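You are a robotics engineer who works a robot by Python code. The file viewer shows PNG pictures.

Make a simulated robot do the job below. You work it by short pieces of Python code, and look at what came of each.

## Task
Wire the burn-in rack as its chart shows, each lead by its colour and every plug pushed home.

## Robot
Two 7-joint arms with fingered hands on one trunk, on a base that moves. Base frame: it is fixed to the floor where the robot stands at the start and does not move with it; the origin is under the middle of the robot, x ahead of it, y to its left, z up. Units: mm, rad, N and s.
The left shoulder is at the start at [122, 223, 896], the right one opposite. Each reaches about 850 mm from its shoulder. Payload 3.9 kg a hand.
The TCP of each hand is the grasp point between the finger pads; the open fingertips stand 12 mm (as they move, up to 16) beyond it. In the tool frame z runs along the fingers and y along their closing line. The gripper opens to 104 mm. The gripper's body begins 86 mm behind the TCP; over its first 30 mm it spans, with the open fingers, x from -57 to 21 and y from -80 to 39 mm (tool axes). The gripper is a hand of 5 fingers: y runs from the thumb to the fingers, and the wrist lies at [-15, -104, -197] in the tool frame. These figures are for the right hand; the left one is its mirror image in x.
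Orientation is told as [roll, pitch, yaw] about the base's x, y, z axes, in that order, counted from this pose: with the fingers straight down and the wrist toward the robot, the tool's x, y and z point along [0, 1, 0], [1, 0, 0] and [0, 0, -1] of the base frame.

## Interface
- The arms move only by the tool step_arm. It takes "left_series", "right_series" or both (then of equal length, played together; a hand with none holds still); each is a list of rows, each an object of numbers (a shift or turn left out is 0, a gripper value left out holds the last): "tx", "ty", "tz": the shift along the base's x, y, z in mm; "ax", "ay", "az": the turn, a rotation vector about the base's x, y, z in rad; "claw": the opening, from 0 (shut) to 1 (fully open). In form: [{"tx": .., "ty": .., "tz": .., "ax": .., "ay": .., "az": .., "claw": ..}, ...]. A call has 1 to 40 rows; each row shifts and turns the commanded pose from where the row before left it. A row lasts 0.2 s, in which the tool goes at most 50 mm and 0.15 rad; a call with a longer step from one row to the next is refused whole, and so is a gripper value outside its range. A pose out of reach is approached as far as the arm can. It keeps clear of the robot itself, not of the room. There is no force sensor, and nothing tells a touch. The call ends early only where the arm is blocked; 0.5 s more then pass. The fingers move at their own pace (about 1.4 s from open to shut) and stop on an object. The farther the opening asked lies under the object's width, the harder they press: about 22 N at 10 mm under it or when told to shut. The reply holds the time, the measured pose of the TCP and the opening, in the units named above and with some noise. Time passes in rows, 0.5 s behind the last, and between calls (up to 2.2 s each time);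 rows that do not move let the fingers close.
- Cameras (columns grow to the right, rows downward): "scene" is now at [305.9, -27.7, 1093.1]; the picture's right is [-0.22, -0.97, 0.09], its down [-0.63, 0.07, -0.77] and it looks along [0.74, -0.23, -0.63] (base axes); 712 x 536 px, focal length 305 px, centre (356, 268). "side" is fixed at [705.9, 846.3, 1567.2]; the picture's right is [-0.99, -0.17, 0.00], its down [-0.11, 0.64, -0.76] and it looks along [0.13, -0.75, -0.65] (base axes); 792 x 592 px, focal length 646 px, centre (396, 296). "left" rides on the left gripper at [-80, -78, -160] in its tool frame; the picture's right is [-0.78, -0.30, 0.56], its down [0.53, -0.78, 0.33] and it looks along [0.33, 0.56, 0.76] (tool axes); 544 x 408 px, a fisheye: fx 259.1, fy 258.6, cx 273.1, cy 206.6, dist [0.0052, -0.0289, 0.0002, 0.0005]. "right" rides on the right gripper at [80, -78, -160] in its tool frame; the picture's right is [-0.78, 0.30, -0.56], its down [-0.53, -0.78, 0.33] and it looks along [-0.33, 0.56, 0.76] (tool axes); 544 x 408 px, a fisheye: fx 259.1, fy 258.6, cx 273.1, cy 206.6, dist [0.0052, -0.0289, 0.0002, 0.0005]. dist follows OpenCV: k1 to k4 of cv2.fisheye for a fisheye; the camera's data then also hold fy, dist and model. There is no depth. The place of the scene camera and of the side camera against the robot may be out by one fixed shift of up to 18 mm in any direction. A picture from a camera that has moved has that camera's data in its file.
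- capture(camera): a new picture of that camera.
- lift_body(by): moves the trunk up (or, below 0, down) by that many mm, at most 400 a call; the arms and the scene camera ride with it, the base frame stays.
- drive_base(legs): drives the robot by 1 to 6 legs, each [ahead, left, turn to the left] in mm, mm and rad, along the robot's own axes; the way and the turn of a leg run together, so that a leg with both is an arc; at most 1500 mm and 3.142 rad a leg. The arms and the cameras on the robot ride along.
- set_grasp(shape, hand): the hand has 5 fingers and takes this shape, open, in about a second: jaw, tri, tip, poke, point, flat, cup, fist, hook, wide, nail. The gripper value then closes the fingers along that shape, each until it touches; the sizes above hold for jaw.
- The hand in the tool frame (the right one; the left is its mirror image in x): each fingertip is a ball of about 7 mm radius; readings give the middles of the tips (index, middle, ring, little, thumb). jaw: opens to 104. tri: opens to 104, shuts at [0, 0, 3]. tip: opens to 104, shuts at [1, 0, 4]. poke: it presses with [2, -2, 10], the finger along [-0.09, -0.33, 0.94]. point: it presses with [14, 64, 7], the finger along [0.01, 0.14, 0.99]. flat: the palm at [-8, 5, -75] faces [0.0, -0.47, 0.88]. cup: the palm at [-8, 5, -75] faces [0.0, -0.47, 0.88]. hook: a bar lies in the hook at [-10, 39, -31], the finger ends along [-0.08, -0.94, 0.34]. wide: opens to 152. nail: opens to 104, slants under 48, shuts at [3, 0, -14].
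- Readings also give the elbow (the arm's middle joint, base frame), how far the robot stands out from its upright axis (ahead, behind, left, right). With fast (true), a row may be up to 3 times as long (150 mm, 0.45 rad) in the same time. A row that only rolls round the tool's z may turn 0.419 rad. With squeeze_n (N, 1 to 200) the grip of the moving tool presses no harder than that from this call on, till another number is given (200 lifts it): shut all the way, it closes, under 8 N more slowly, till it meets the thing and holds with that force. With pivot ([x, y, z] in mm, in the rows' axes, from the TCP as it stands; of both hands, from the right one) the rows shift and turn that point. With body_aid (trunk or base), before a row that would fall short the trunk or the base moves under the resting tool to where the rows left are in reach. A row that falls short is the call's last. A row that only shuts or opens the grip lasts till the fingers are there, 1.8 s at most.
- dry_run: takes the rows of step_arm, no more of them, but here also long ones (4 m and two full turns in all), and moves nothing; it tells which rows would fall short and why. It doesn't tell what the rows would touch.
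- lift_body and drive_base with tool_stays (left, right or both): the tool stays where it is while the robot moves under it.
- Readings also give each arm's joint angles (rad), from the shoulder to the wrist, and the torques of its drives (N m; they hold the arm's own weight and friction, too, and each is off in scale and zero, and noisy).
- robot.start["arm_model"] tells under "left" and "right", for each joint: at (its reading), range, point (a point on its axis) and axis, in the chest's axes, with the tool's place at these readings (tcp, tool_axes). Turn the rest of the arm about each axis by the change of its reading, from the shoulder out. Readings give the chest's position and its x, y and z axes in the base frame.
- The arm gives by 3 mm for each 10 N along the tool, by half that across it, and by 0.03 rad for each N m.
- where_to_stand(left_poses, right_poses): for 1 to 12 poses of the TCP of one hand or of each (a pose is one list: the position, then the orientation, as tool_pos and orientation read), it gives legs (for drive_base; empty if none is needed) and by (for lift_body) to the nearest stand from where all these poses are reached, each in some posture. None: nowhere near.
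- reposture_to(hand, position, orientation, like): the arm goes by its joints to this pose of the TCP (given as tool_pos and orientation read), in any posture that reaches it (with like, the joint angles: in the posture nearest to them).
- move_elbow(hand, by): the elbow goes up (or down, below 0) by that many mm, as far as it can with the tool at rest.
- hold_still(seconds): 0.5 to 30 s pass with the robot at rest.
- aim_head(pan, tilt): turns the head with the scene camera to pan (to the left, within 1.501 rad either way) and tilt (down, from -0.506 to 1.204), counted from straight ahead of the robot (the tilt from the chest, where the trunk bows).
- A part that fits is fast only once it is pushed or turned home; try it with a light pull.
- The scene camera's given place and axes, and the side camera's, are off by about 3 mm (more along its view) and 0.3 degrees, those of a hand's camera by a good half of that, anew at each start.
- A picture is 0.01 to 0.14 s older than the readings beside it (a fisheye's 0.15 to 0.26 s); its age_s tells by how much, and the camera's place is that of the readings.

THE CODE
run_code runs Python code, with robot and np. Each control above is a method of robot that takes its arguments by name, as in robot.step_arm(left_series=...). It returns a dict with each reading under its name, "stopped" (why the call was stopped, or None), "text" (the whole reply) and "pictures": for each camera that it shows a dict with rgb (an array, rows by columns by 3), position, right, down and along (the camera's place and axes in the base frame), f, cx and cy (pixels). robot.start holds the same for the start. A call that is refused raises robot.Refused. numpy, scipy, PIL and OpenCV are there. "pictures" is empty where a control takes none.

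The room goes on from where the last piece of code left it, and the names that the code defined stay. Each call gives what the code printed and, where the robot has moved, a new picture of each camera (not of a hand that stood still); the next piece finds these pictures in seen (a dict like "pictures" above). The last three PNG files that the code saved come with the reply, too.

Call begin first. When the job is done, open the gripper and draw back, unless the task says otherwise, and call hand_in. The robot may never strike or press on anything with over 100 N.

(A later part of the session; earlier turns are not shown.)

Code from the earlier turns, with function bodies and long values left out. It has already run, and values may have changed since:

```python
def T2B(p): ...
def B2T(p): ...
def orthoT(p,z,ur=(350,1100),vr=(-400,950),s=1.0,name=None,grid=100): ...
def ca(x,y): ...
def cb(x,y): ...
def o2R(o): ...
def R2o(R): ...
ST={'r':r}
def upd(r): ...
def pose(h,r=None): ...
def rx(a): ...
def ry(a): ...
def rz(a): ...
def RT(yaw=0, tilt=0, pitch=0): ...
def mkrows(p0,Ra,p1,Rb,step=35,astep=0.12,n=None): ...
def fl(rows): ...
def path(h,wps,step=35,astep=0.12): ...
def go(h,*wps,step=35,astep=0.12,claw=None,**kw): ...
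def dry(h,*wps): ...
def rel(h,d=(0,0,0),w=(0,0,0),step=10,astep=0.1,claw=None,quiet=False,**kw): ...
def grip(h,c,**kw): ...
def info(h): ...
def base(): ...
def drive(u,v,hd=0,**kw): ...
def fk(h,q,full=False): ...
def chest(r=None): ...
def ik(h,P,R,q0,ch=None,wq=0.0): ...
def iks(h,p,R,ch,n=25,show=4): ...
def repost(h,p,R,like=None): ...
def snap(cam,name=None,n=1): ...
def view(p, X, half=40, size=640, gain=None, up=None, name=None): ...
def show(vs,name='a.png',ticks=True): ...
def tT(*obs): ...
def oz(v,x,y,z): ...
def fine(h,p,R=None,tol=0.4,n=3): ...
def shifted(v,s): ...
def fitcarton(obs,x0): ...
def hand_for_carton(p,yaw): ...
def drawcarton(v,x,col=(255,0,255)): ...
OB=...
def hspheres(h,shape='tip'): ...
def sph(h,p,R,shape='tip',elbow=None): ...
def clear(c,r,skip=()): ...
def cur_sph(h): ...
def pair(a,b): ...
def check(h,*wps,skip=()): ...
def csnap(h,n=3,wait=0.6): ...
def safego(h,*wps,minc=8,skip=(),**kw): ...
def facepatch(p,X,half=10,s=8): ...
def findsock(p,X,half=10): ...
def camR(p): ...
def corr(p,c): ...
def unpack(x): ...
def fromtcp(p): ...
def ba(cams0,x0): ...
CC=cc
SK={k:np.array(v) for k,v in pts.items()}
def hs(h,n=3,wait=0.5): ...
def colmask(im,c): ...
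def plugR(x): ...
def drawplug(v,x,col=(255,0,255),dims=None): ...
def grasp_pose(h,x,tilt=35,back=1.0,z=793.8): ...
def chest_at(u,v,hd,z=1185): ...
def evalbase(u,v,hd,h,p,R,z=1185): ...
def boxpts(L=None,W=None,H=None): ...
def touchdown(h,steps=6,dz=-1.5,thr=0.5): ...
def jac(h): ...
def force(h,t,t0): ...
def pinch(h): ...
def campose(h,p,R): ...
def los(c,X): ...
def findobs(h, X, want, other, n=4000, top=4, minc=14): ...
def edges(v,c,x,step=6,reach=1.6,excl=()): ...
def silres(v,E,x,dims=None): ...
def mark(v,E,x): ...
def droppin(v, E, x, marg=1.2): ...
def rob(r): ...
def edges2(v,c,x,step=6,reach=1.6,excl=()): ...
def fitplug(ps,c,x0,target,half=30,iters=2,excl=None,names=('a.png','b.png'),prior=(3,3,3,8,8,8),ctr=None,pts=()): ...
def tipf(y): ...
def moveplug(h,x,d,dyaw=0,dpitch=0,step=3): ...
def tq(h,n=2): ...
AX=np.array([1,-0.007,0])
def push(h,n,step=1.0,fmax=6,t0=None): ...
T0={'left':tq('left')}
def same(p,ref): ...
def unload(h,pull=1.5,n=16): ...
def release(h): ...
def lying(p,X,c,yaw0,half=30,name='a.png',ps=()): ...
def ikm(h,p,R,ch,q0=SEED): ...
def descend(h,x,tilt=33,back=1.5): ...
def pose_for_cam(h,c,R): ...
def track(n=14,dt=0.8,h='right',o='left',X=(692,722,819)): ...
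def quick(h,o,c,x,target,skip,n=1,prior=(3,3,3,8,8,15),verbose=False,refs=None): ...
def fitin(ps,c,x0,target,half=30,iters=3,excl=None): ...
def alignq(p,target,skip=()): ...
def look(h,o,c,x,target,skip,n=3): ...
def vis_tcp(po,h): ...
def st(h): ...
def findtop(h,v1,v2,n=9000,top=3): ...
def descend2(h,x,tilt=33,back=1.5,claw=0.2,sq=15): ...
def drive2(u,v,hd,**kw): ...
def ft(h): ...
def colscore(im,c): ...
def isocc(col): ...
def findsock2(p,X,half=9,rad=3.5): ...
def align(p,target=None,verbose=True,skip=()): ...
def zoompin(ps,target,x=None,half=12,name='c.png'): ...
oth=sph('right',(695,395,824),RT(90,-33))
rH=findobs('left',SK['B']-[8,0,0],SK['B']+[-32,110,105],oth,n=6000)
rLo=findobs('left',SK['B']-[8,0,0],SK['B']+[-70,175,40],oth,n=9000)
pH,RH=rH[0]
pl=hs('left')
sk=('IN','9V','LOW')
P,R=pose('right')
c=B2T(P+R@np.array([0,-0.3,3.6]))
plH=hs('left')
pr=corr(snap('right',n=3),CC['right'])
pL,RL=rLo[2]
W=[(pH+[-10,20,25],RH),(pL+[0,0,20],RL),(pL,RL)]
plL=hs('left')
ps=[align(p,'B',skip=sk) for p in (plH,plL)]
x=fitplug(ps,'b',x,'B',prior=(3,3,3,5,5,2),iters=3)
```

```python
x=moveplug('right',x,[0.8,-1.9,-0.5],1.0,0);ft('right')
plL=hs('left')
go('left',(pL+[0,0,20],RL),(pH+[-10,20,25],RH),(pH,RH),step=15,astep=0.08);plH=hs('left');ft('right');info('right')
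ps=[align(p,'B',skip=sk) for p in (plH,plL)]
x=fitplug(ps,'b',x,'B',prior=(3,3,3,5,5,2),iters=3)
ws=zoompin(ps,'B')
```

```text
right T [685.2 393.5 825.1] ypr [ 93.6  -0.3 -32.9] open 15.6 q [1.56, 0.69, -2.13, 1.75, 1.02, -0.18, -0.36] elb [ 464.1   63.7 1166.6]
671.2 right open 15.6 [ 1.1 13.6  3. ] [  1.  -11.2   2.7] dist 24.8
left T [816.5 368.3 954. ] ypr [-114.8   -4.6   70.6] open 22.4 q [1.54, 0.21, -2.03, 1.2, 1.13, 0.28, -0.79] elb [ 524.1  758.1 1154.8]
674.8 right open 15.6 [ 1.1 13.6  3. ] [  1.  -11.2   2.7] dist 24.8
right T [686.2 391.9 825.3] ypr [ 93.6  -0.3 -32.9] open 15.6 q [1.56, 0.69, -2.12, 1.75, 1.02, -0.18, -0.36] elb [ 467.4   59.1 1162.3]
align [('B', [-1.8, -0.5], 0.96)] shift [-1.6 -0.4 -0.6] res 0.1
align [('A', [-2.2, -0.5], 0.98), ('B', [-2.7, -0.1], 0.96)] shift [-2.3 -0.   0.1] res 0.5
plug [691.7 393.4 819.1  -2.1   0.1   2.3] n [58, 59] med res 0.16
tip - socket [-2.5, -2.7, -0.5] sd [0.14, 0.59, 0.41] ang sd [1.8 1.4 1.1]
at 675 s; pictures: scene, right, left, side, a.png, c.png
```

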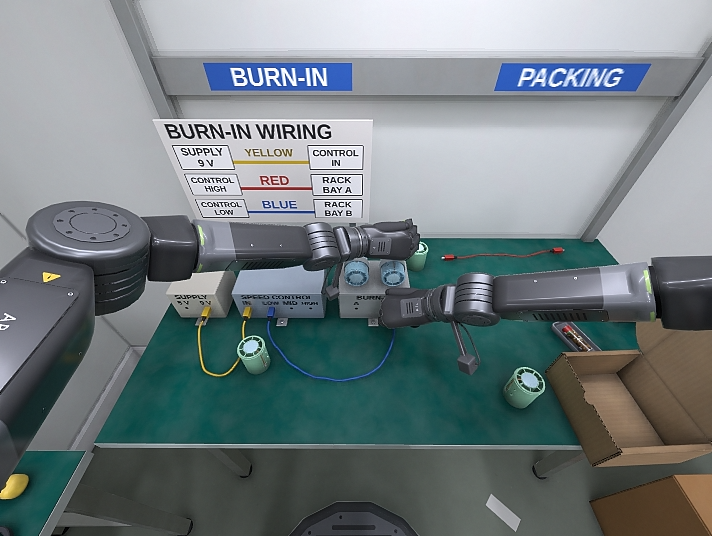

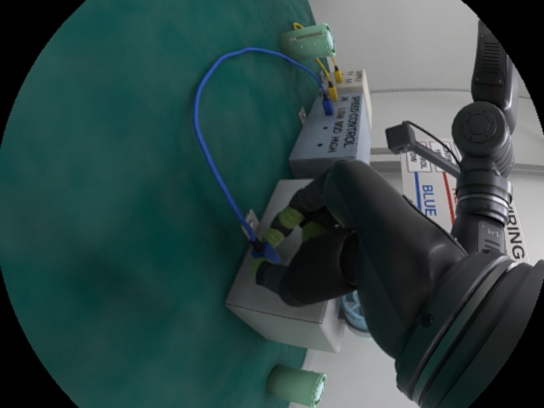

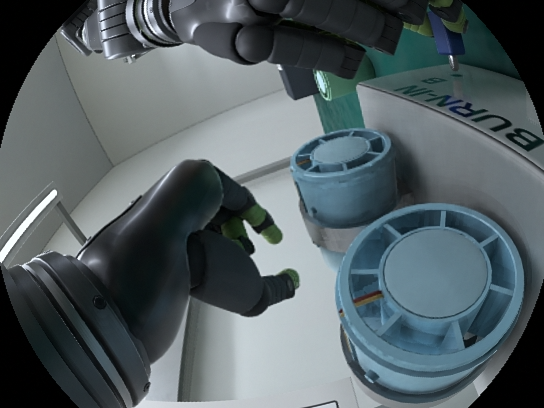

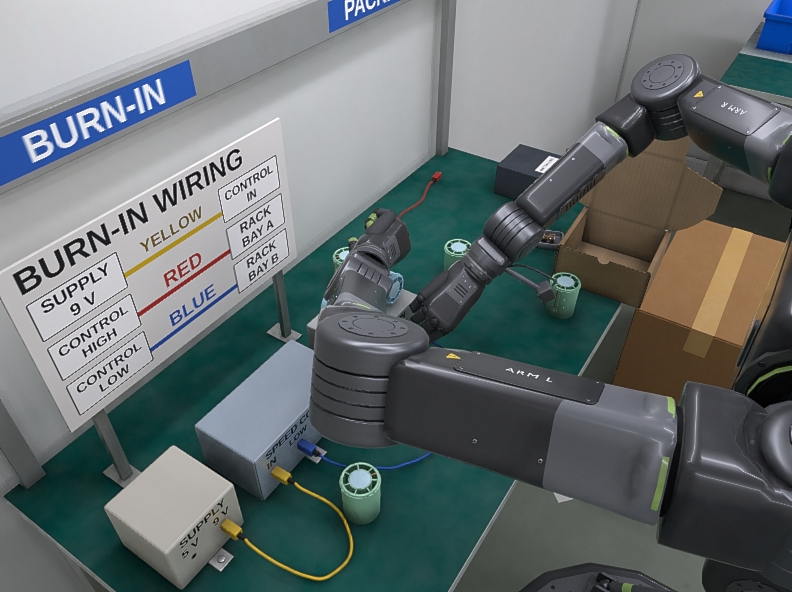

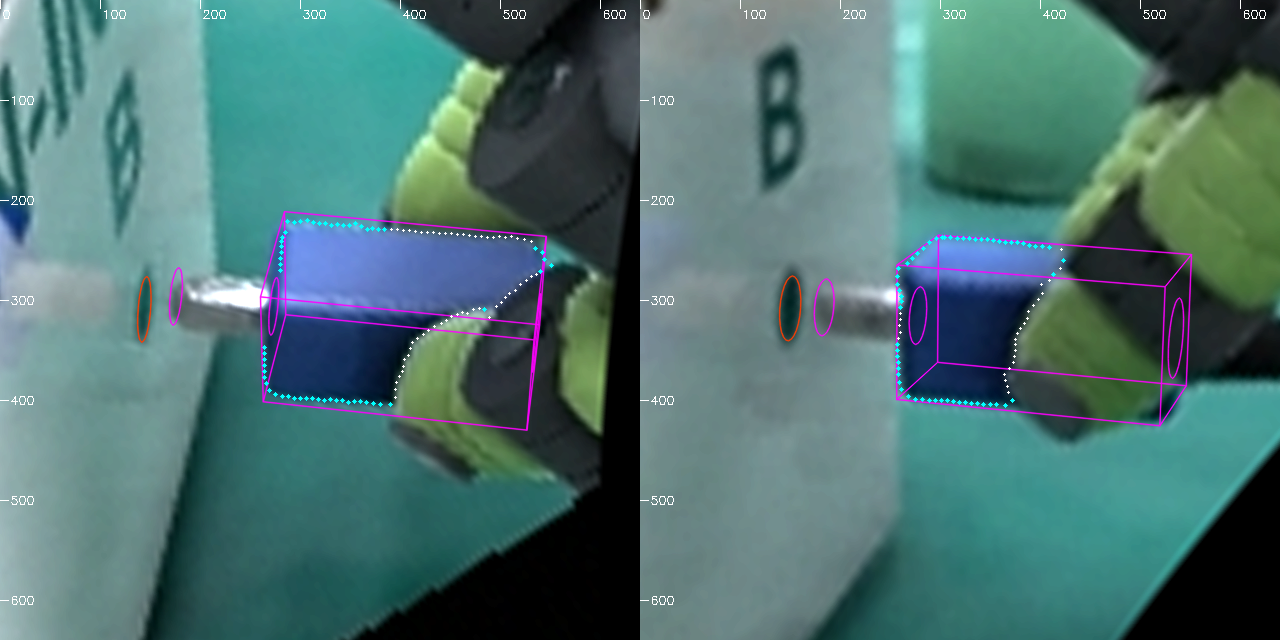

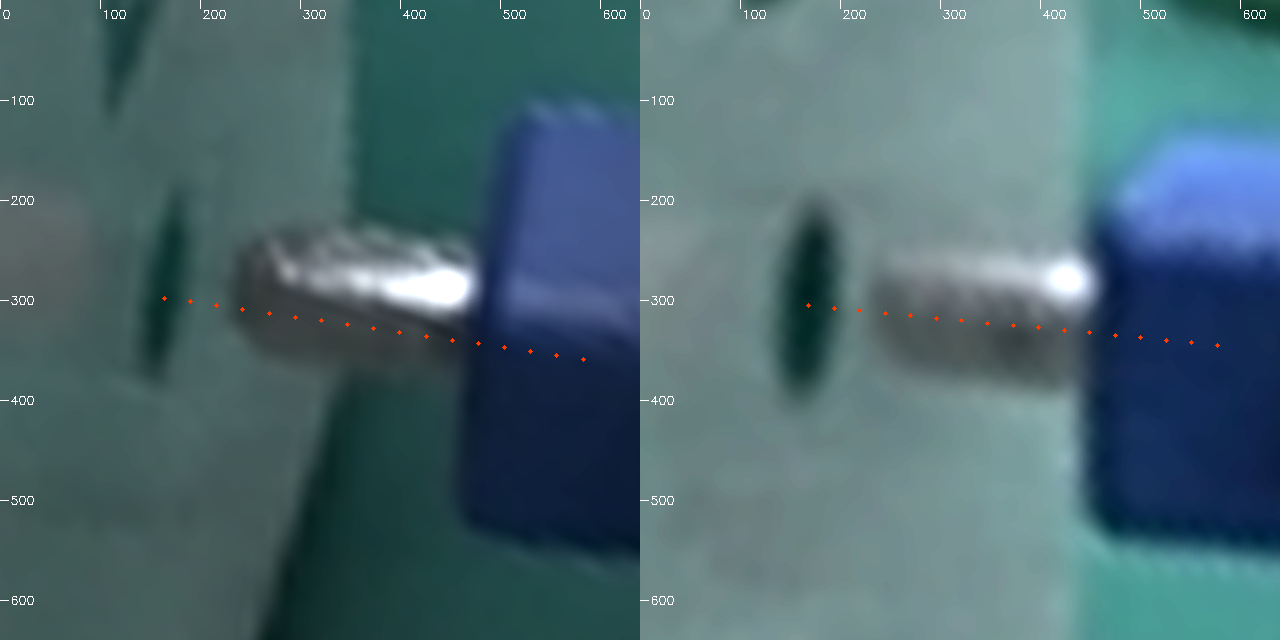

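```python
def push2(h,n,step=1.0,fmax=14,k=0.2,zc=[0.]):
    # push along the socket axis; raise the hand by k mm per N as the fingertips bend back and down
    F=force(h,ST['r'][h+'_joint torques'],T0[h])
    for i in range(n):
        want=k*max(0,-F[0]-1);dz=float(np.clip(want-ZC[h],0,0.5));ZC[h]+=dz
        r=rel(h,AX*step+[0,0,dz],quiet=True);F=force(h,r[h+'_joint torques'],T0[h]);f=r[h+'_fingertips']
        print(B2T(r[h+'_tool_pos']),'F',F,f[0],f[4],r[h+'_opening'],'zc %.1f'%ZC[h])
        if np.linalg.norm(F)>fmax or r.get('stopped'): break
    return F
ZC={'left':0.,'right':0.}
def two(h,o,k,half=35):
    po_=hs(o,n=1);ph_=corr(snap(h),CC[h]);st(h)
    show([view(po_,SK[k]-[20,0,0],half),view(ph_,SK[k]-[22,0,0],30)],'b.png');return po_,ph_
rel('right',(0.3,0.6,0),quiet=True)
T0['right']=tq('right')
F=push2('right',10,1.0,8,k=0.15)
a,b=two('right','left','B')
```

```text
[686.6 393.  824.2] F [-0.8 -0.7  0.8] [1.1, 13.6, 3.0] [1.0, -11.2, 2.7] 15.6 zc 0.0
[687.6 394.3 826.3] F [-1.  -0.4  0.7] [1.1, 13.6, 3.0] [1.0, -11.2, 2.7] 15.6 zc 0.0
[688.4 393.1 826.6] F [-0.4 -0.   0.1] [0.8, 12.8, 2.9] [0.9, -9.6, 2.0] 15.7 zc 0.0
[689.1 393.7 824.7] F [-1.7 -0.3  0.7] [0.8, 12.8, 2.9] [0.9, -9.6, 2.0] 13.3 zc 0.0
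[689.5 393.2 825.6] F [-3.2 -0.6  1.5] [0.8, 12.8, 2.9] [0.9, -9.6, 2.0] 13.2 zc 0.1
[690.7 394.2 825.8] F [-3.   0.2  0.7] [0.0, 11.3, 3.5] [0.9, -9.1, 1.3] 11.1 zc 0.3
[692.5 393.4 825.4] F [-4.7 -0.4  1.6] [0.0, 11.3, 3.5] [0.9, -9.1, 1.3] 11.5 zc 0.3
[693.1 394.6 825.5] F [-4.7 -0.3  1.2] [0.0, 11.3, 3.5] [0.9, -9.1, 1.3] 11.5 zc 0.6
[693.3 393.9 825. ] F [-6.6 -0.7  1.9] [0.0, 11.3, 3.5] [0.9, -9.1, 1.3] 11.5 zc 0.6
[692.9 393.1 826.3] F [-7.6 -0.5  1.9] [0.0, 11.3, 3.5] [0.9, -9.1, 1.3] 11.6 zc 0.8
682.4 11.6 [0.0, 11.3, 3.5] [0.9, -9.1, 1.3] F [-7.3 -0.3  1.6]
at 682 s; pictures: scene, right, side, b.png
```

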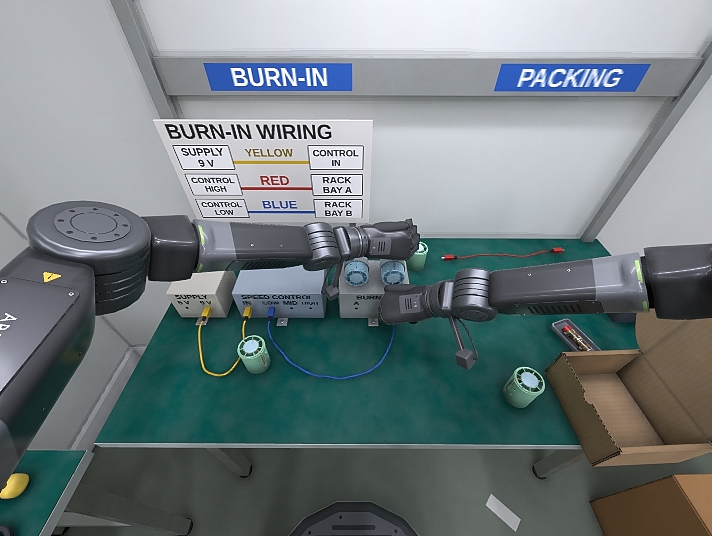

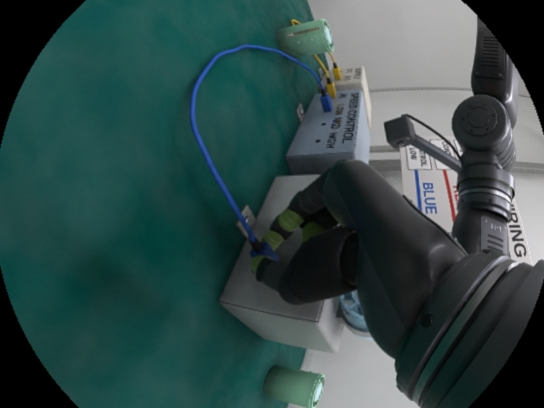

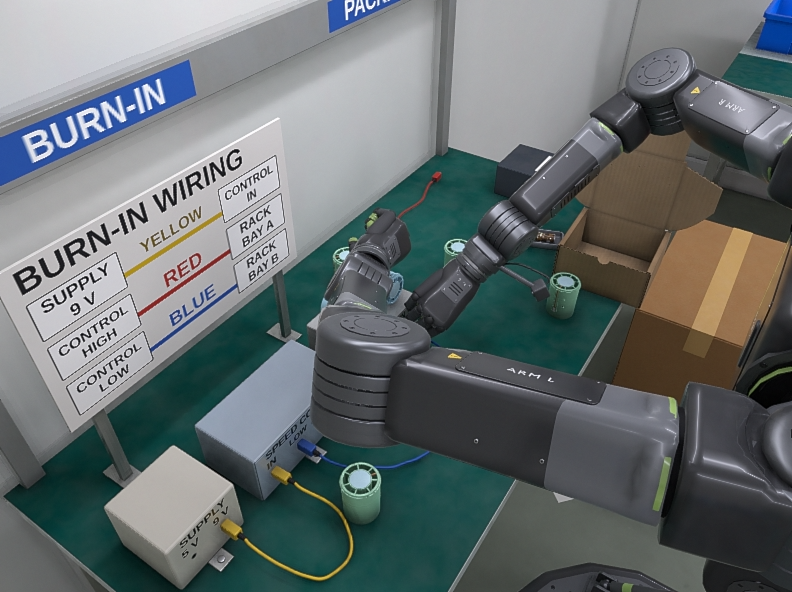

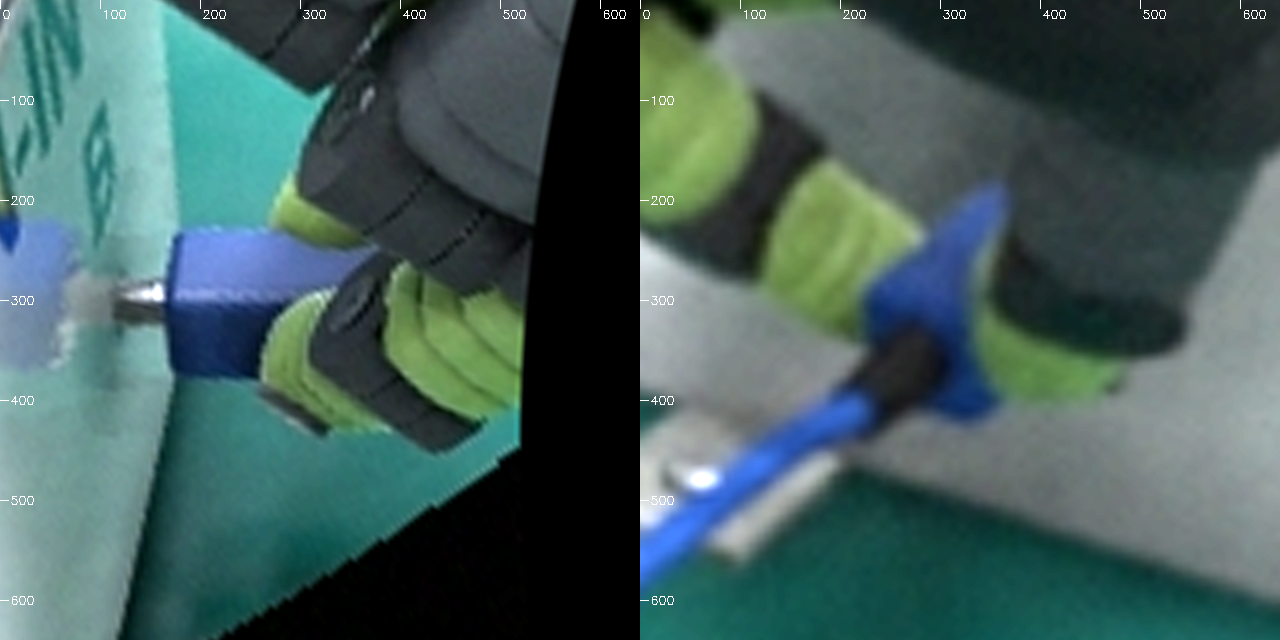

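```python
F=push2('right',7,1.0,13,k=0.12)
a,b=two('right','left','B')
```

```text
[693.3 392.8 826.2] F [-8.  -0.3  1.6] [1.3, 9.6, 3.2] [0.9, -9.1, 1.3] 11.6 zc 0.8
[694.6 394.5 826. ] F [-9.3 -0.6  1.4] [1.3, 9.6, 3.2] [0.9, -9.1, 1.3] 11.6 zc 0.8
[693.5 394.6 826.1] F [-11.1  -1.1   2.3] [1.3, 9.6, 3.2] [0.9, -9.1, 1.3] 11.6 zc 1.0
[693.6 394.5 826. ] F [-10.9  -0.7   2. ] [1.3, 9.6, 3.2] [0.9, -9.1, 1.3] 11.6 zc 1.2
[698.1 393.1 825.3] F [-10.2  -0.5   2.5] [1.3, 9.6, 3.2] [0.9, -9.1, 1.3] 11.6 zc 1.2
[697.9 394.  826.8] F [-9.7 -0.3  2.1] [1.3, 9.6, 3.2] [0.9, -9.1, 1.3] 11.6 zc 1.2
[698.2 393.9 826.6] F [-11.3  -0.6   2.2] [1.3, 9.6, 3.2] [0.9, -9.1, 1.3] 11.6 zc 1.2
687.0 11.6 [1.3, 9.6, 3.2] [0.9, -9.1, 1.3] F [-10.7   0.1   1.6]
at 687 s; pictures: scene, right, side, b.png
```

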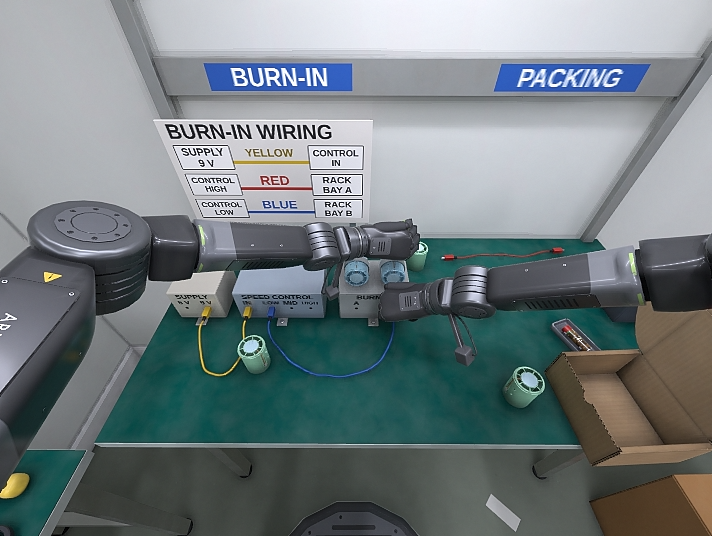

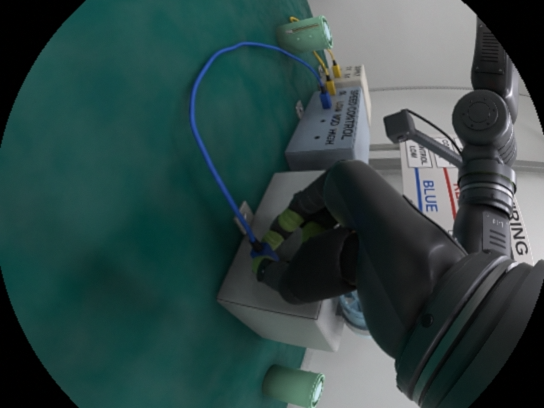

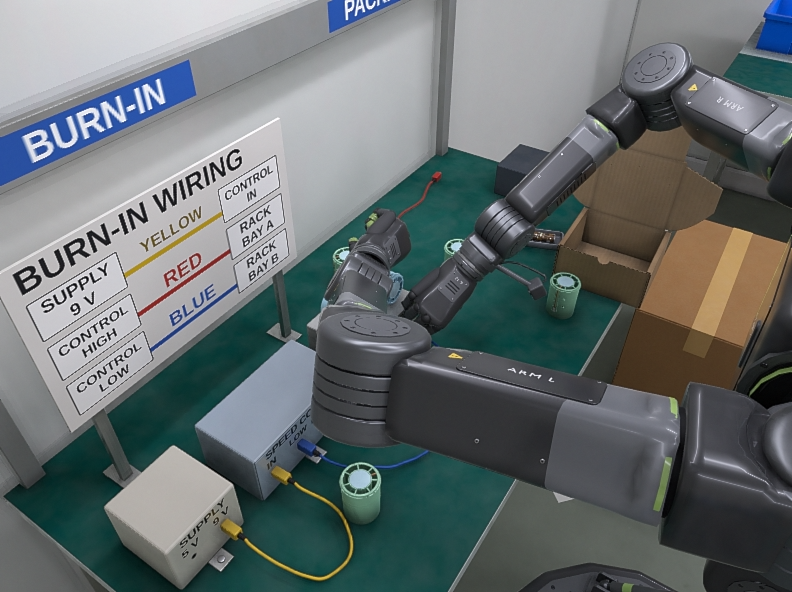

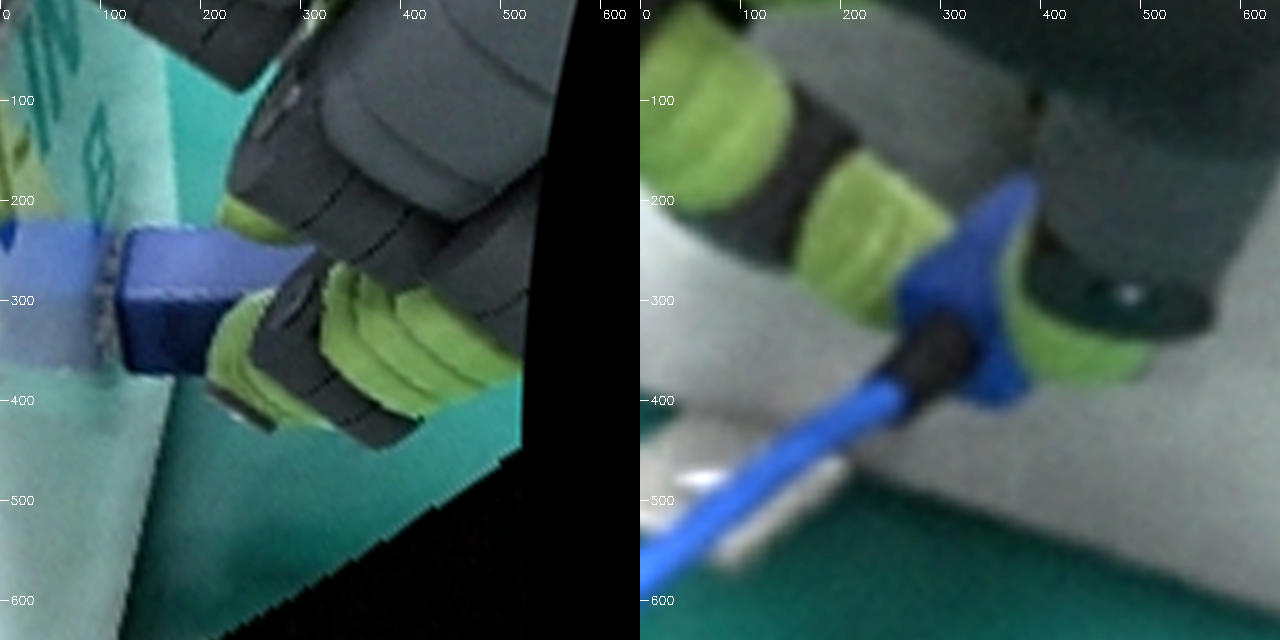

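```python
F=push2('right',5,1.0,15.5,k=0.12)
a,b=two('right','left','B')
unload('right',pull=1.5,n=18)
rel('right',(0.7,0,0),quiet=True);st('right')
upd(robot.step_arm(right_series=[{'claw':c} for c in [0.1,0.16,0.22,0.28]]));ft('right')
rel('right',(-10,0,25),step=6,quiet=True);rel('right',(-30,-25,30),step=12)
plH=hs('left');pr=hs('right')
x=fitin([align(plH,'A',skip=sk+('B',)),align(pr,'A',skip=sk+('B',))],'b',np.r_[703.6,395.3,819.2,0,0,0],'B')
view(plH,SK['B']-[8,0,0],25,name='c.png')
```

```text
[698.3 393.9 826.9] F [-11.   -0.3   0.9] [1.3, 9.6, 3.2] [0.9, -9.1, 1.3] 11.6 zc 1.2
[698.4 393.3 824.6] F [-13.   -0.6   1.9] [1.3, 9.6, 3.2] [0.9, -9.1, 1.3] 11.6 zc 1.2
[698.8 393.7 824.9] F [-14.6  -0.8   2. ] [1.3, 9.6, 3.2] [0.9, -9.1, 1.3] 11.6 zc 1.4
[699.7 394.5 824.6] F [-16.6   0.3   1.5] [1.4, 10.7, 3.0] [2.4, -8.4, 2.2] 11.5 zc 1.6
689.0 11.3 [1.4, 10.7, 3.0] [2.4, -8.4, 2.2] F [-16.5   0.6   1.4]
[699.3 394.5 824.7] F [-13.3   1.9   0.2]
[699.3 394.5 824.7] F [-12.7   1.8  -0.1]
[699.9 394.4 826.4] F [-11.3   1.7   0. ]
[699.5 394.2 826.3] F [-9.6  2.7 -1.5]
[698.6 393.7 826.2] F [-8.3  2.  -1.5]
[698.2 393.7 826. ] F [-6.5  1.7 -0.9]
[698.8 394.3 825.6] F [-5.   1.5 -1.4]
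[698.8 394.2 825.6] F [-4.7  1.6 -1.7]
[698.3 393.5 825.9] F [-2.8  2.2 -2.2]
[696.8 393.8 826.1] F [-0.9  2.3 -2.1]
[696.7 393.8 826.1] F [-0.9  2.1 -2.3]
[696.3 393.8 826.2] F [ 1.8  1.5 -2.6]
694.0 10.7 [1.0, 10.4, 3.1] [-0.6, -8.9, 2.4] F [ 1.4  0.7 -2.3]
696.4 right open 31.4 [-0.3 22.   4.2] [  0.1 -21.7   2. ] dist 43.8
right T [655.2 368.5 881.5] ypr [ 93.7  -0.2 -32.9] open 31.7 q [1.74, 0.83, -2.19, 1.96, 1.08, -0.24, -0.37] elb [ 434.8   30.2 1205.5]
no sockets
align [('A', [0.1, -0.8], 0.96)] shift [-0.2 -0.1 -0.4] res 0.1
plug [704.9 394.5 818.2   3.4  -3.6  -1. ] depth 10.65 centre off [-0.8 -1.3] n [98, 81]
at 700 s; pictures: scene, right, side, b.png, a.png, c.png
```

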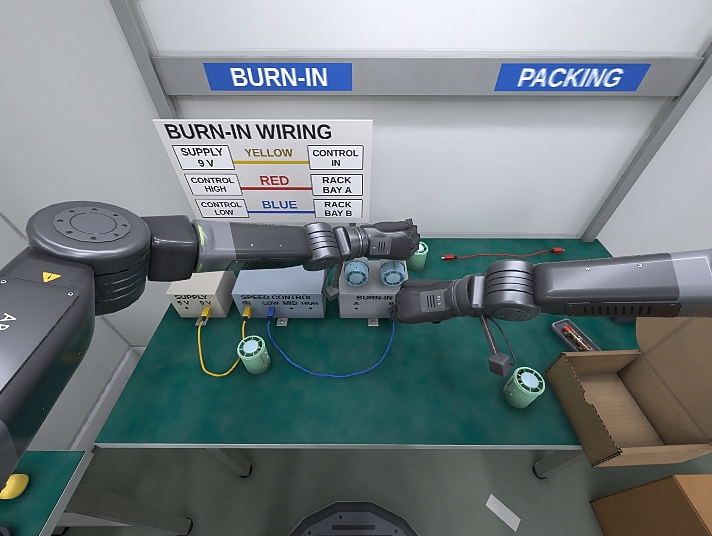

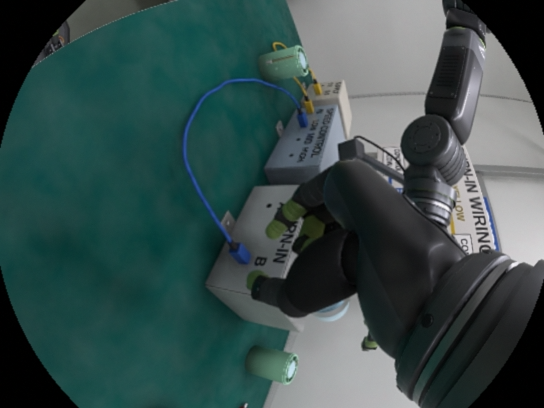

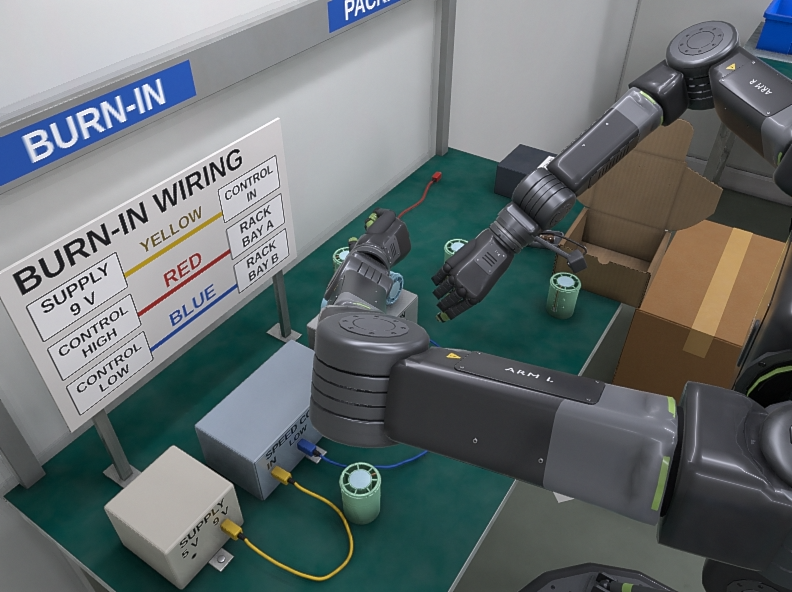

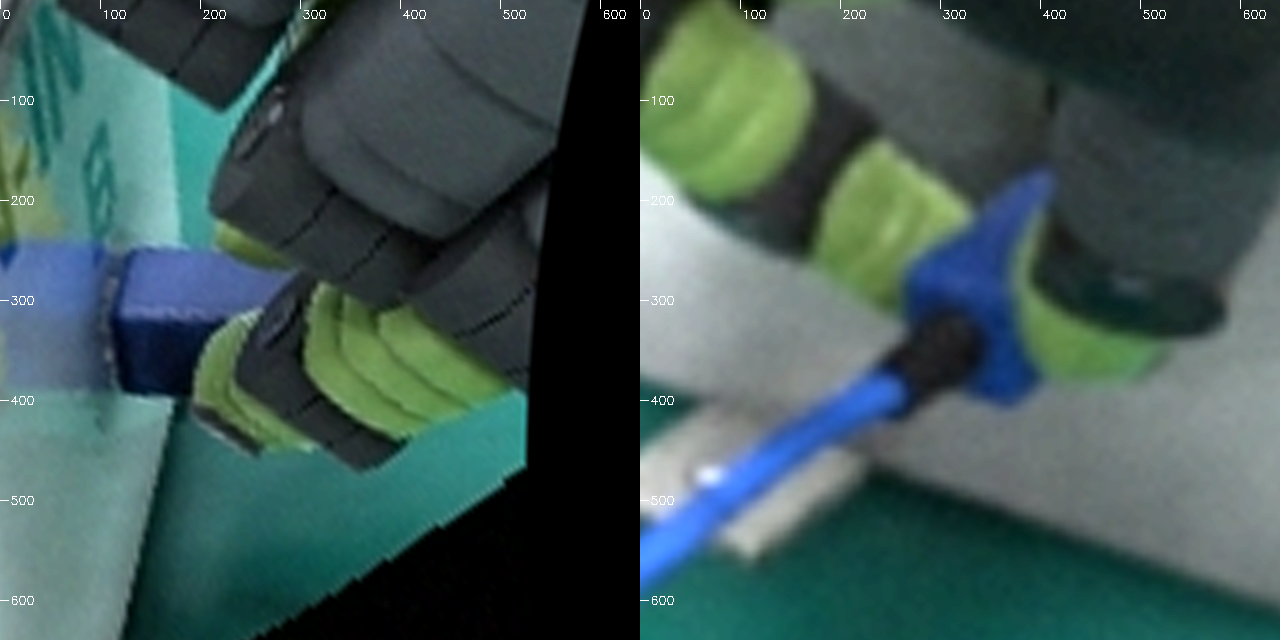

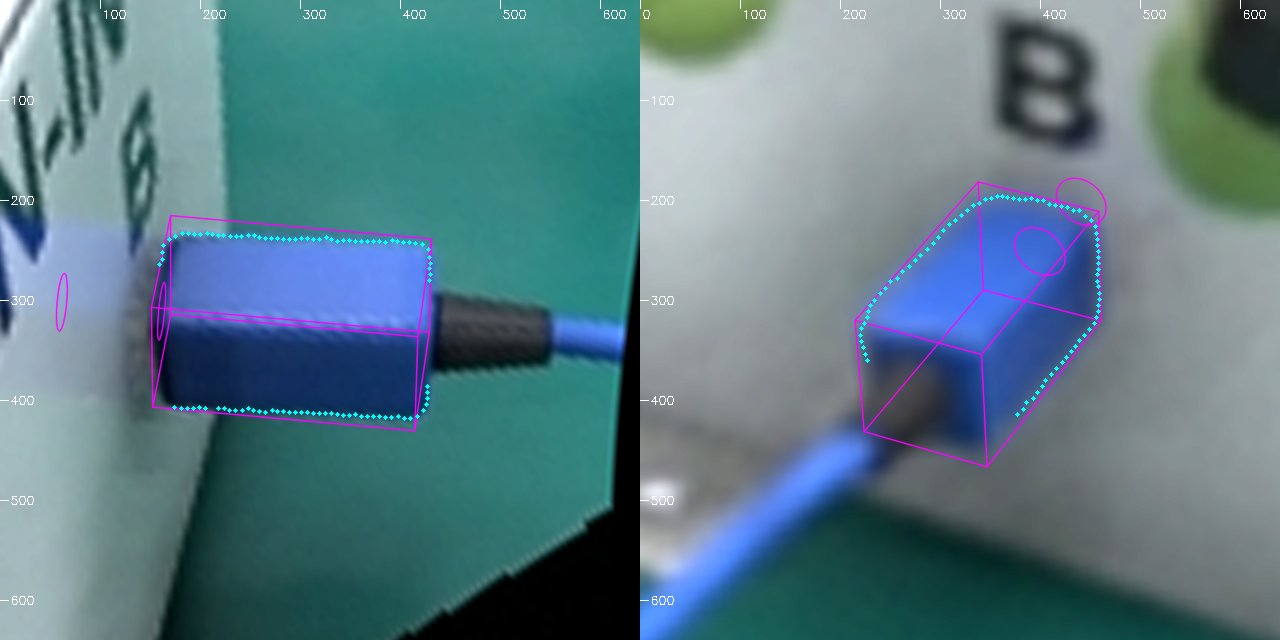

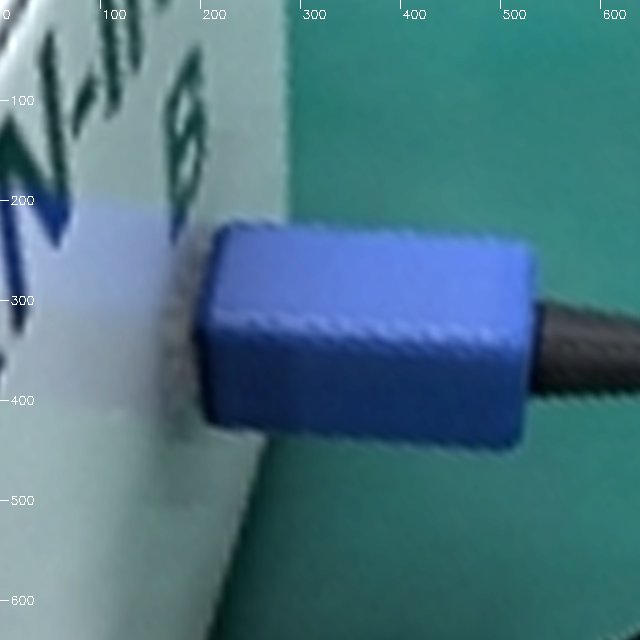

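```python
OB['bplug']=((680,659,810),(720,677,828));OB['bplug2']=((678,386,810),(718,404,828))
W=[((630,300,1000),RT(80,-38)),((610,170,1180),RT(62,-45)),((600,105,1270),RT(55,-45))];check('right',*W)
r=upd(robot.move_elbow(hand='right',by=-40))
go('right',*W,step=35)
rt1=findtop('left',395,420);print();rt2=findtop('left',668,722)
```

```text
-> [ 630.  300. 1000.] clear (64.1, 'rackfans', 0) other 57 ikerr 0.000 mg 0.25 elb [ 344.6  -33.3 1229.3]
 -> [ 610.  170. 1180.] clear (89.2, 'lid', 15) other 118 ikerr 0.000 mg 0.19 elb [ 248.   -63.3 1222.8]
 -> [ 600.  105. 1270.] clear (116.8, 'lid', 15) other 288 ikerr 0.000 mg 0.31 elb [ 246.8  -61.1 1239.2]
right T [ 600.   104.2 1267.9] ypr [ 55.4   0.1 -44.8] open 31.7 q [2.17, 1.42, -1.32, 2.03, 1.6, -1.38, -0.56] elb [ 259.8  -61.6 1229.8]
[-154.3   56.4    8. ] [747.5 307.8 947.9] cam [716.2 499.3 975. ] cl 26.6 mg 0.39
[-161.9   64.     0.9] [700.7 327.3 969.1] cam [716.4 522.6 967.8] cl 23.7 mg 0.50
[-136.9   53.9    5. ] [794.3 332.1 945. ] cam [716.3 508.7 978.5] cl 20.6 mg 0.34

[-169.1   50.5   -4.3] [662.1 585.3 887.1] cam [718.3 769.5 923.4] cl 29.6 mg 0.48
[-163.4   55.7    5.2] [710.1 584.4 910.4] cam [718.3 778.1 938.2] cl 36.1 mg 0.60
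[-117.9   55.   -29.1] [764.9 613.7 928. ] cam [718.5 803.9 920.9] cl 24.1 mg 0.53
at 705 s; pictures: scene, right, side
```

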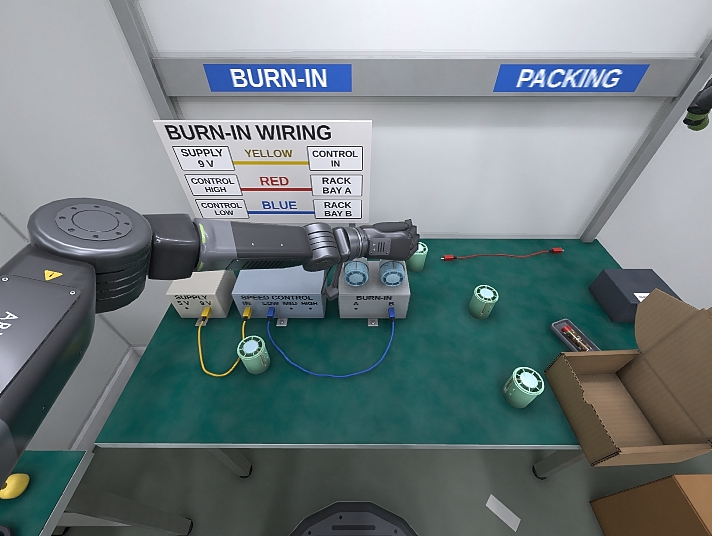

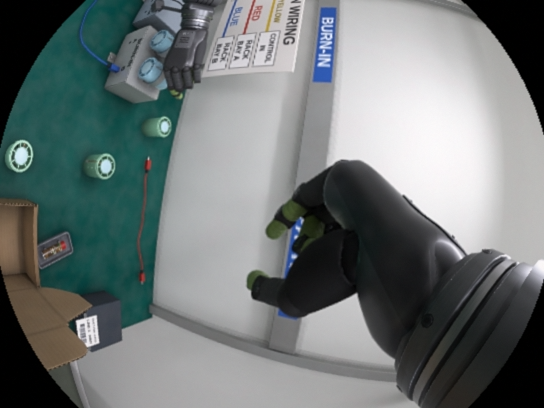

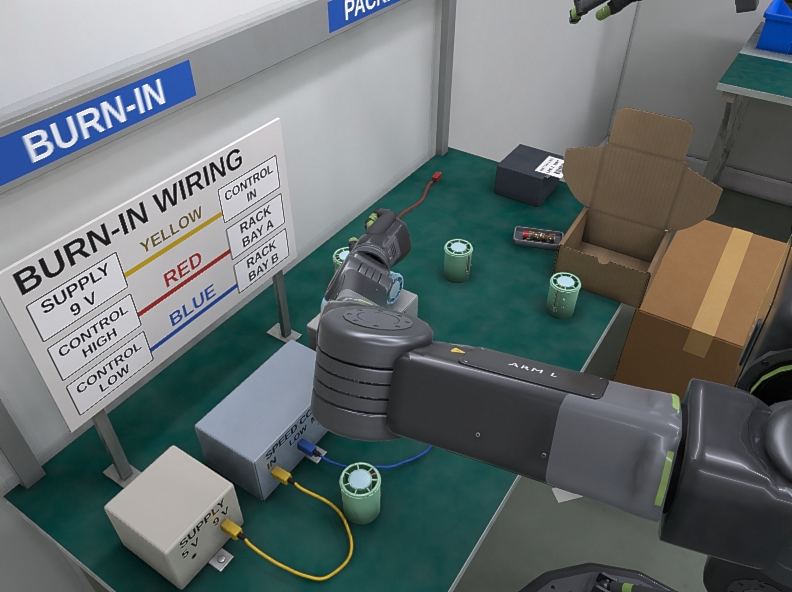

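```python
W=[(pH+[-20,30,60],RH),((720,600,1060),RT(-70,50)),((700,700,1080),RT(-10,33))];check('left',*W);print(dry('left',*W))
sc=snap('scene');s=snap('side');print(oz(sc,449,257,786),oz(s,368,249,786),oz(s,436,177,786))
for b in [(213,200,-28),(235,200,-28),(235,190,-35),(240,170,-20)]:
    for y in [5,10]:
        evalbase(*b,'left',(928,207,793),RT(y,33))
print(clear(*sph('left',(928,207,793),RT(5,33)),skip=('table',)))
```

```text
-> [ 796.2  397.  1013.9] clear (43.2, 'rackfans', 4) other 335 ikerr 0.000 mg 0.54 elb [ 514.9  801.6 1198.9]
 -> [ 720.  600. 1060.] clear (87.5, 'rackfans', 8) other 342 ikerr 0.000 mg 0.43 elb [ 439.8  925.5 1140.3]
 -> [ 700.  700. 1080.] clear (156.1, 'chart', 0) other 372 ikerr 0.000 mg 0.12 elb [ 471.   889.2 1154.5]
every row is in reach
left fingertips at the last pose, as now bent (base frame): [[939.0, 355.0, 1077.0], [908.0, 349.0, 1125.0], [911.0, 359.0, 1141.0], [913.0, 364.0, 1152.0], [907.0, 375.0, 1078.0]]
[939.1 209.6 786. ] [932.5 210.4 786. ] [ 961.5 -108.6  786. ]
(213, 200, -28) left err 0.000 mg 0.57 [1.17, 0.25, -1.32, 0.61, 0.36, -1.38, 0.94] elb [ 624.6  306.6 1052.8]
(213, 200, -28) left err 0.000 mg 0.39 [1.2, 0.16, -1.34, 0.42, 0.39, -1.36, 0.95] elb [ 617.8  277.1 1060.1]
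(235, 200, -28) left err 0.000 mg 0.52 [1.13, 0.32, -1.3, 0.8, 0.34, -1.49, 0.98] elb [ 648.4  331.6 1043.7]
(235, 200, -28) left err 0.000 mg 0.51 [1.15, 0.27, -1.31, 0.69, 0.36, -1.5, 1.02] elb [ 646.   312.  1048.2]
(235, 190, -35) left err 0.000 mg 0.43 [1.05, 0.57, -1.25, 1.05, 0.35, -1.58, 1.04] elb [ 673.6  351.2 1039. ]
(235, 190, -35) left err 0.000 mg 0.40 [1.07, 0.52, -1.24, 0.97, 0.37, -1.61, 1.08] elb [ 673.4  336.4 1040.4]
(240, 170, -20) left err 0.000 mg 0.58 [1.16, 0.18, -1.34, 0.69, 0.33, -1.4, 0.93] elb [ 626.4  310.5 1047.5]
(240, 170, -20) left err 0.000 mg 0.50 [1.18, 0.11, -1.35, 0.54, 0.35, -1.4, 0.96] elb [ 623.   286.2 1053.9]
(27.2, 'wall', 11)
at 705 s; pictures: scene, side
```

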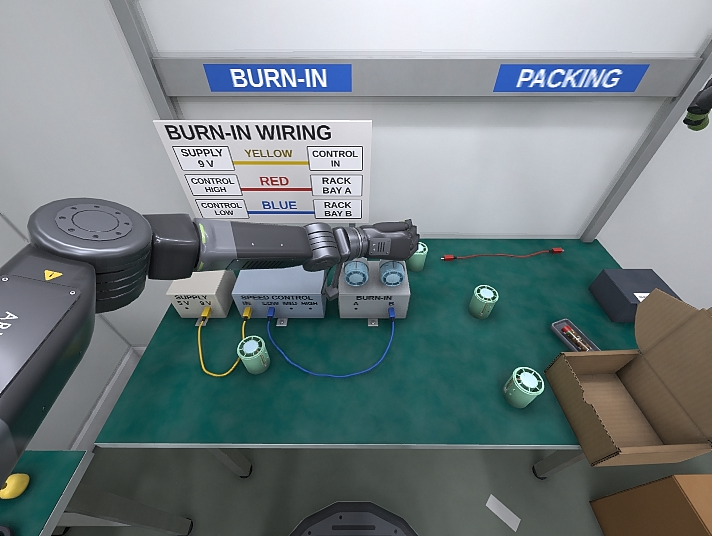

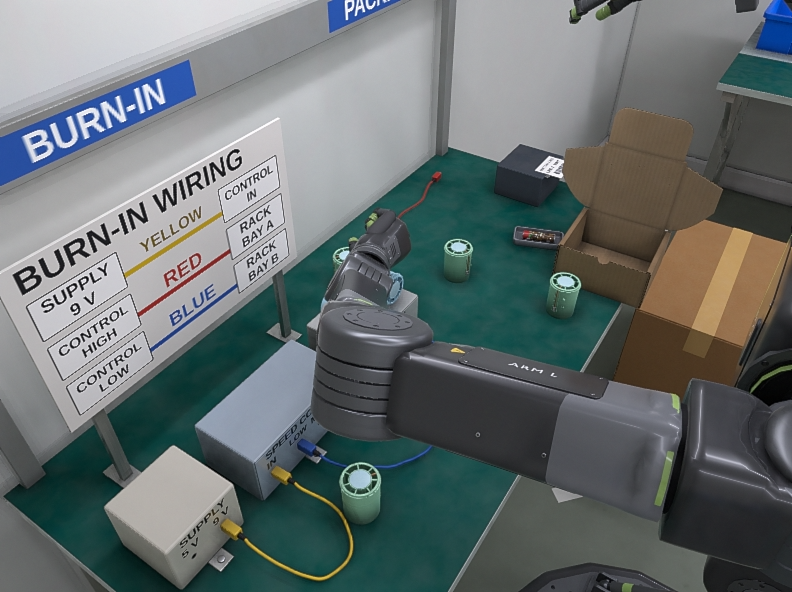

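```python
W=[(pH+[-20,30,60],RH),((720,600,1060),RT(-70,50)),((720,700,1060),RT(-25,33))]
go('left',*W,step=30)
drive2(228,198,-30);info('left');info('right')
W=[((860,195,960),RT(-15,33)),((922,205,860),RT(4,33))];check('left',*W);print(dry('left',*W))
```

```text
left T [ 720.1  700.4 1062.4] ypr [-24.7   0.   32.8] open 22.4 q [1.3, 0.71, -1.03, 1.94, 0.66, -1.68, 0.31] elb [ 454.4  907.7 1120.2]
base T [225.6 199.3] hdg -29.9 chest [ 206.9  207.2 1188.7] [-303.0, 89.0] [576.0, 366.0, 499.0, 613.0]
left T [ 800.3  117.7 1061.3] ypr [-54.9   0.1  33.2] open 22.4 q [1.3, 0.71, -1.03, 1.94, 0.66, -1.68, 0.3] elb [ 670.4  428.9 1120.3]
right T [ 395.1 -336.4 1269.3] ypr [ 25.2  -0.1 -44.9] open 31.7 q [2.2, 1.42, -1.37, 2.03, 1.61, -1.36, -0.56] elb [  12.2 -309.  1227.8]
 -> [860. 195. 960.] clear (94.8, 'lid', 4) other 417 ikerr 0.000 mg 0.18 elb [ 660.8  419.7 1081.7]
 -> [922. 205. 860.] clear (33.7, 'wall', 11) other 491 ikerr 0.000 mg 0.21 elb [ 652.   351.1 1057.1]
every row is in reach
left fingertips at the last pose, as now bent (base frame): [[945.0, -184.0, 856.0], [916.0, -196.0, 904.0], [916.0, -186.0, 920.0], [917.0, -180.0, 931.0], [909.0, -172.0, 857.0]]
at 713 s; pictures: scene, right, left, side
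```

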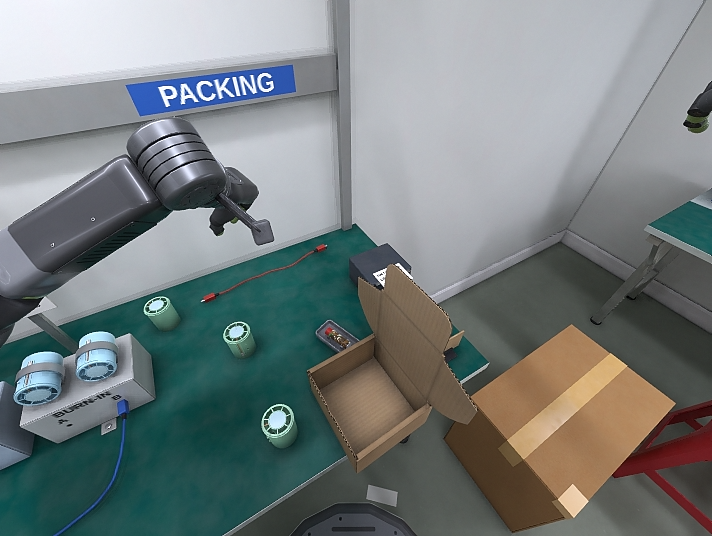

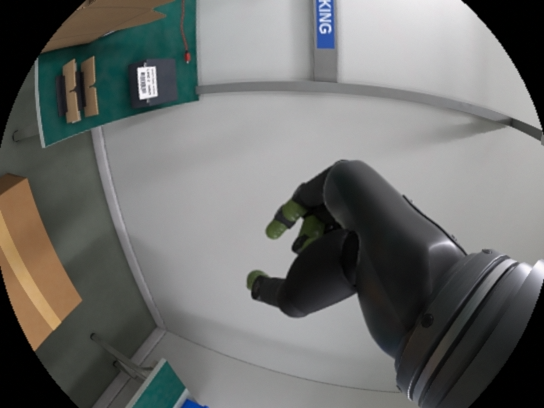

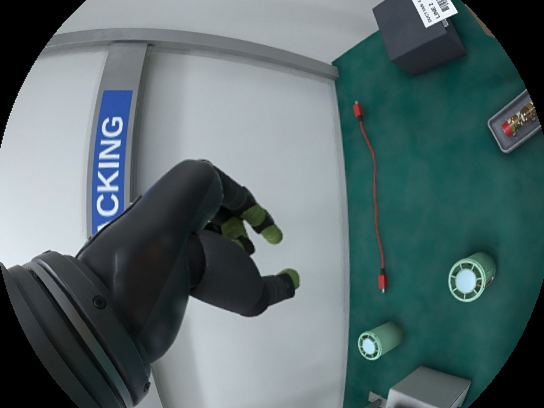

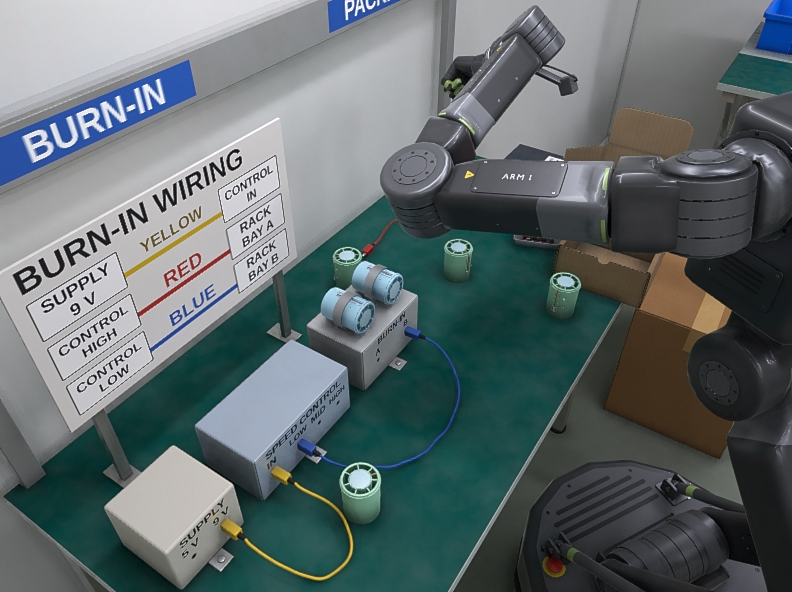

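```python
go('left',*W,step=22,astep=0.1,claw=0.26)
pl0=hs('left');xr=lying(pl0,(929,209),'r',95)
g,Rg=grasp_pose('left',xr,tilt=33,back=1.5);print(g);check('left',(g+[0,0,18],Rg),(g,Rg),skip=('table',))
go('left',(g+[0,0,18],Rg),step=12)
pl=hs('left');xr=lying(pl,xr[:2],'r',xr[3])
xr2=fitplug([pl0,pl],'r',xr,None,prior=(4,4,3,15,1,1.5),iters=3)
```

```text
left T [921.4 203.6 858.1] ypr [ 4.1  0.1 33.2] open 26.0 q [1.12, 0.44, -1.12, 1.03, 0.26, -1.66, 0.88] elb [ 651.7  353.6 1053.9]
plug [922.5 211.2 785.9  93.9   0.4  -1.4] n [66] med res 0.22
[923.  207.8 793.8]
 -> [923.  207.8 811.8] clear (32.8, 'wall', 11) other 561 ikerr 0.000 mg 0.41 elb [ 641.8  341.3 1038.5]
 -> [923.  207.8 793.8] clear (32.8, 'wall', 11) other 579 ikerr 0.000 mg 0.49 elb [ 637.9  335.  1032.8]
left T [922.9 209.  812.4] ypr [ 4.2 -0.2 32.9] open 26.0 q [1.06, 0.41, -1.13, 0.94, 0.22, -1.55, 0.92] elb [ 640.5  347.4 1036.5]
plug [922.9 209.5 785.8  93.1   0.5  -1.6] n [85] med res 0.19
plug [923.9 213.1 783.5  96.9   0.1  -1.8] n [56, 85] med res 0.29
at 719 s; pictures: scene, left, side, a.png
```

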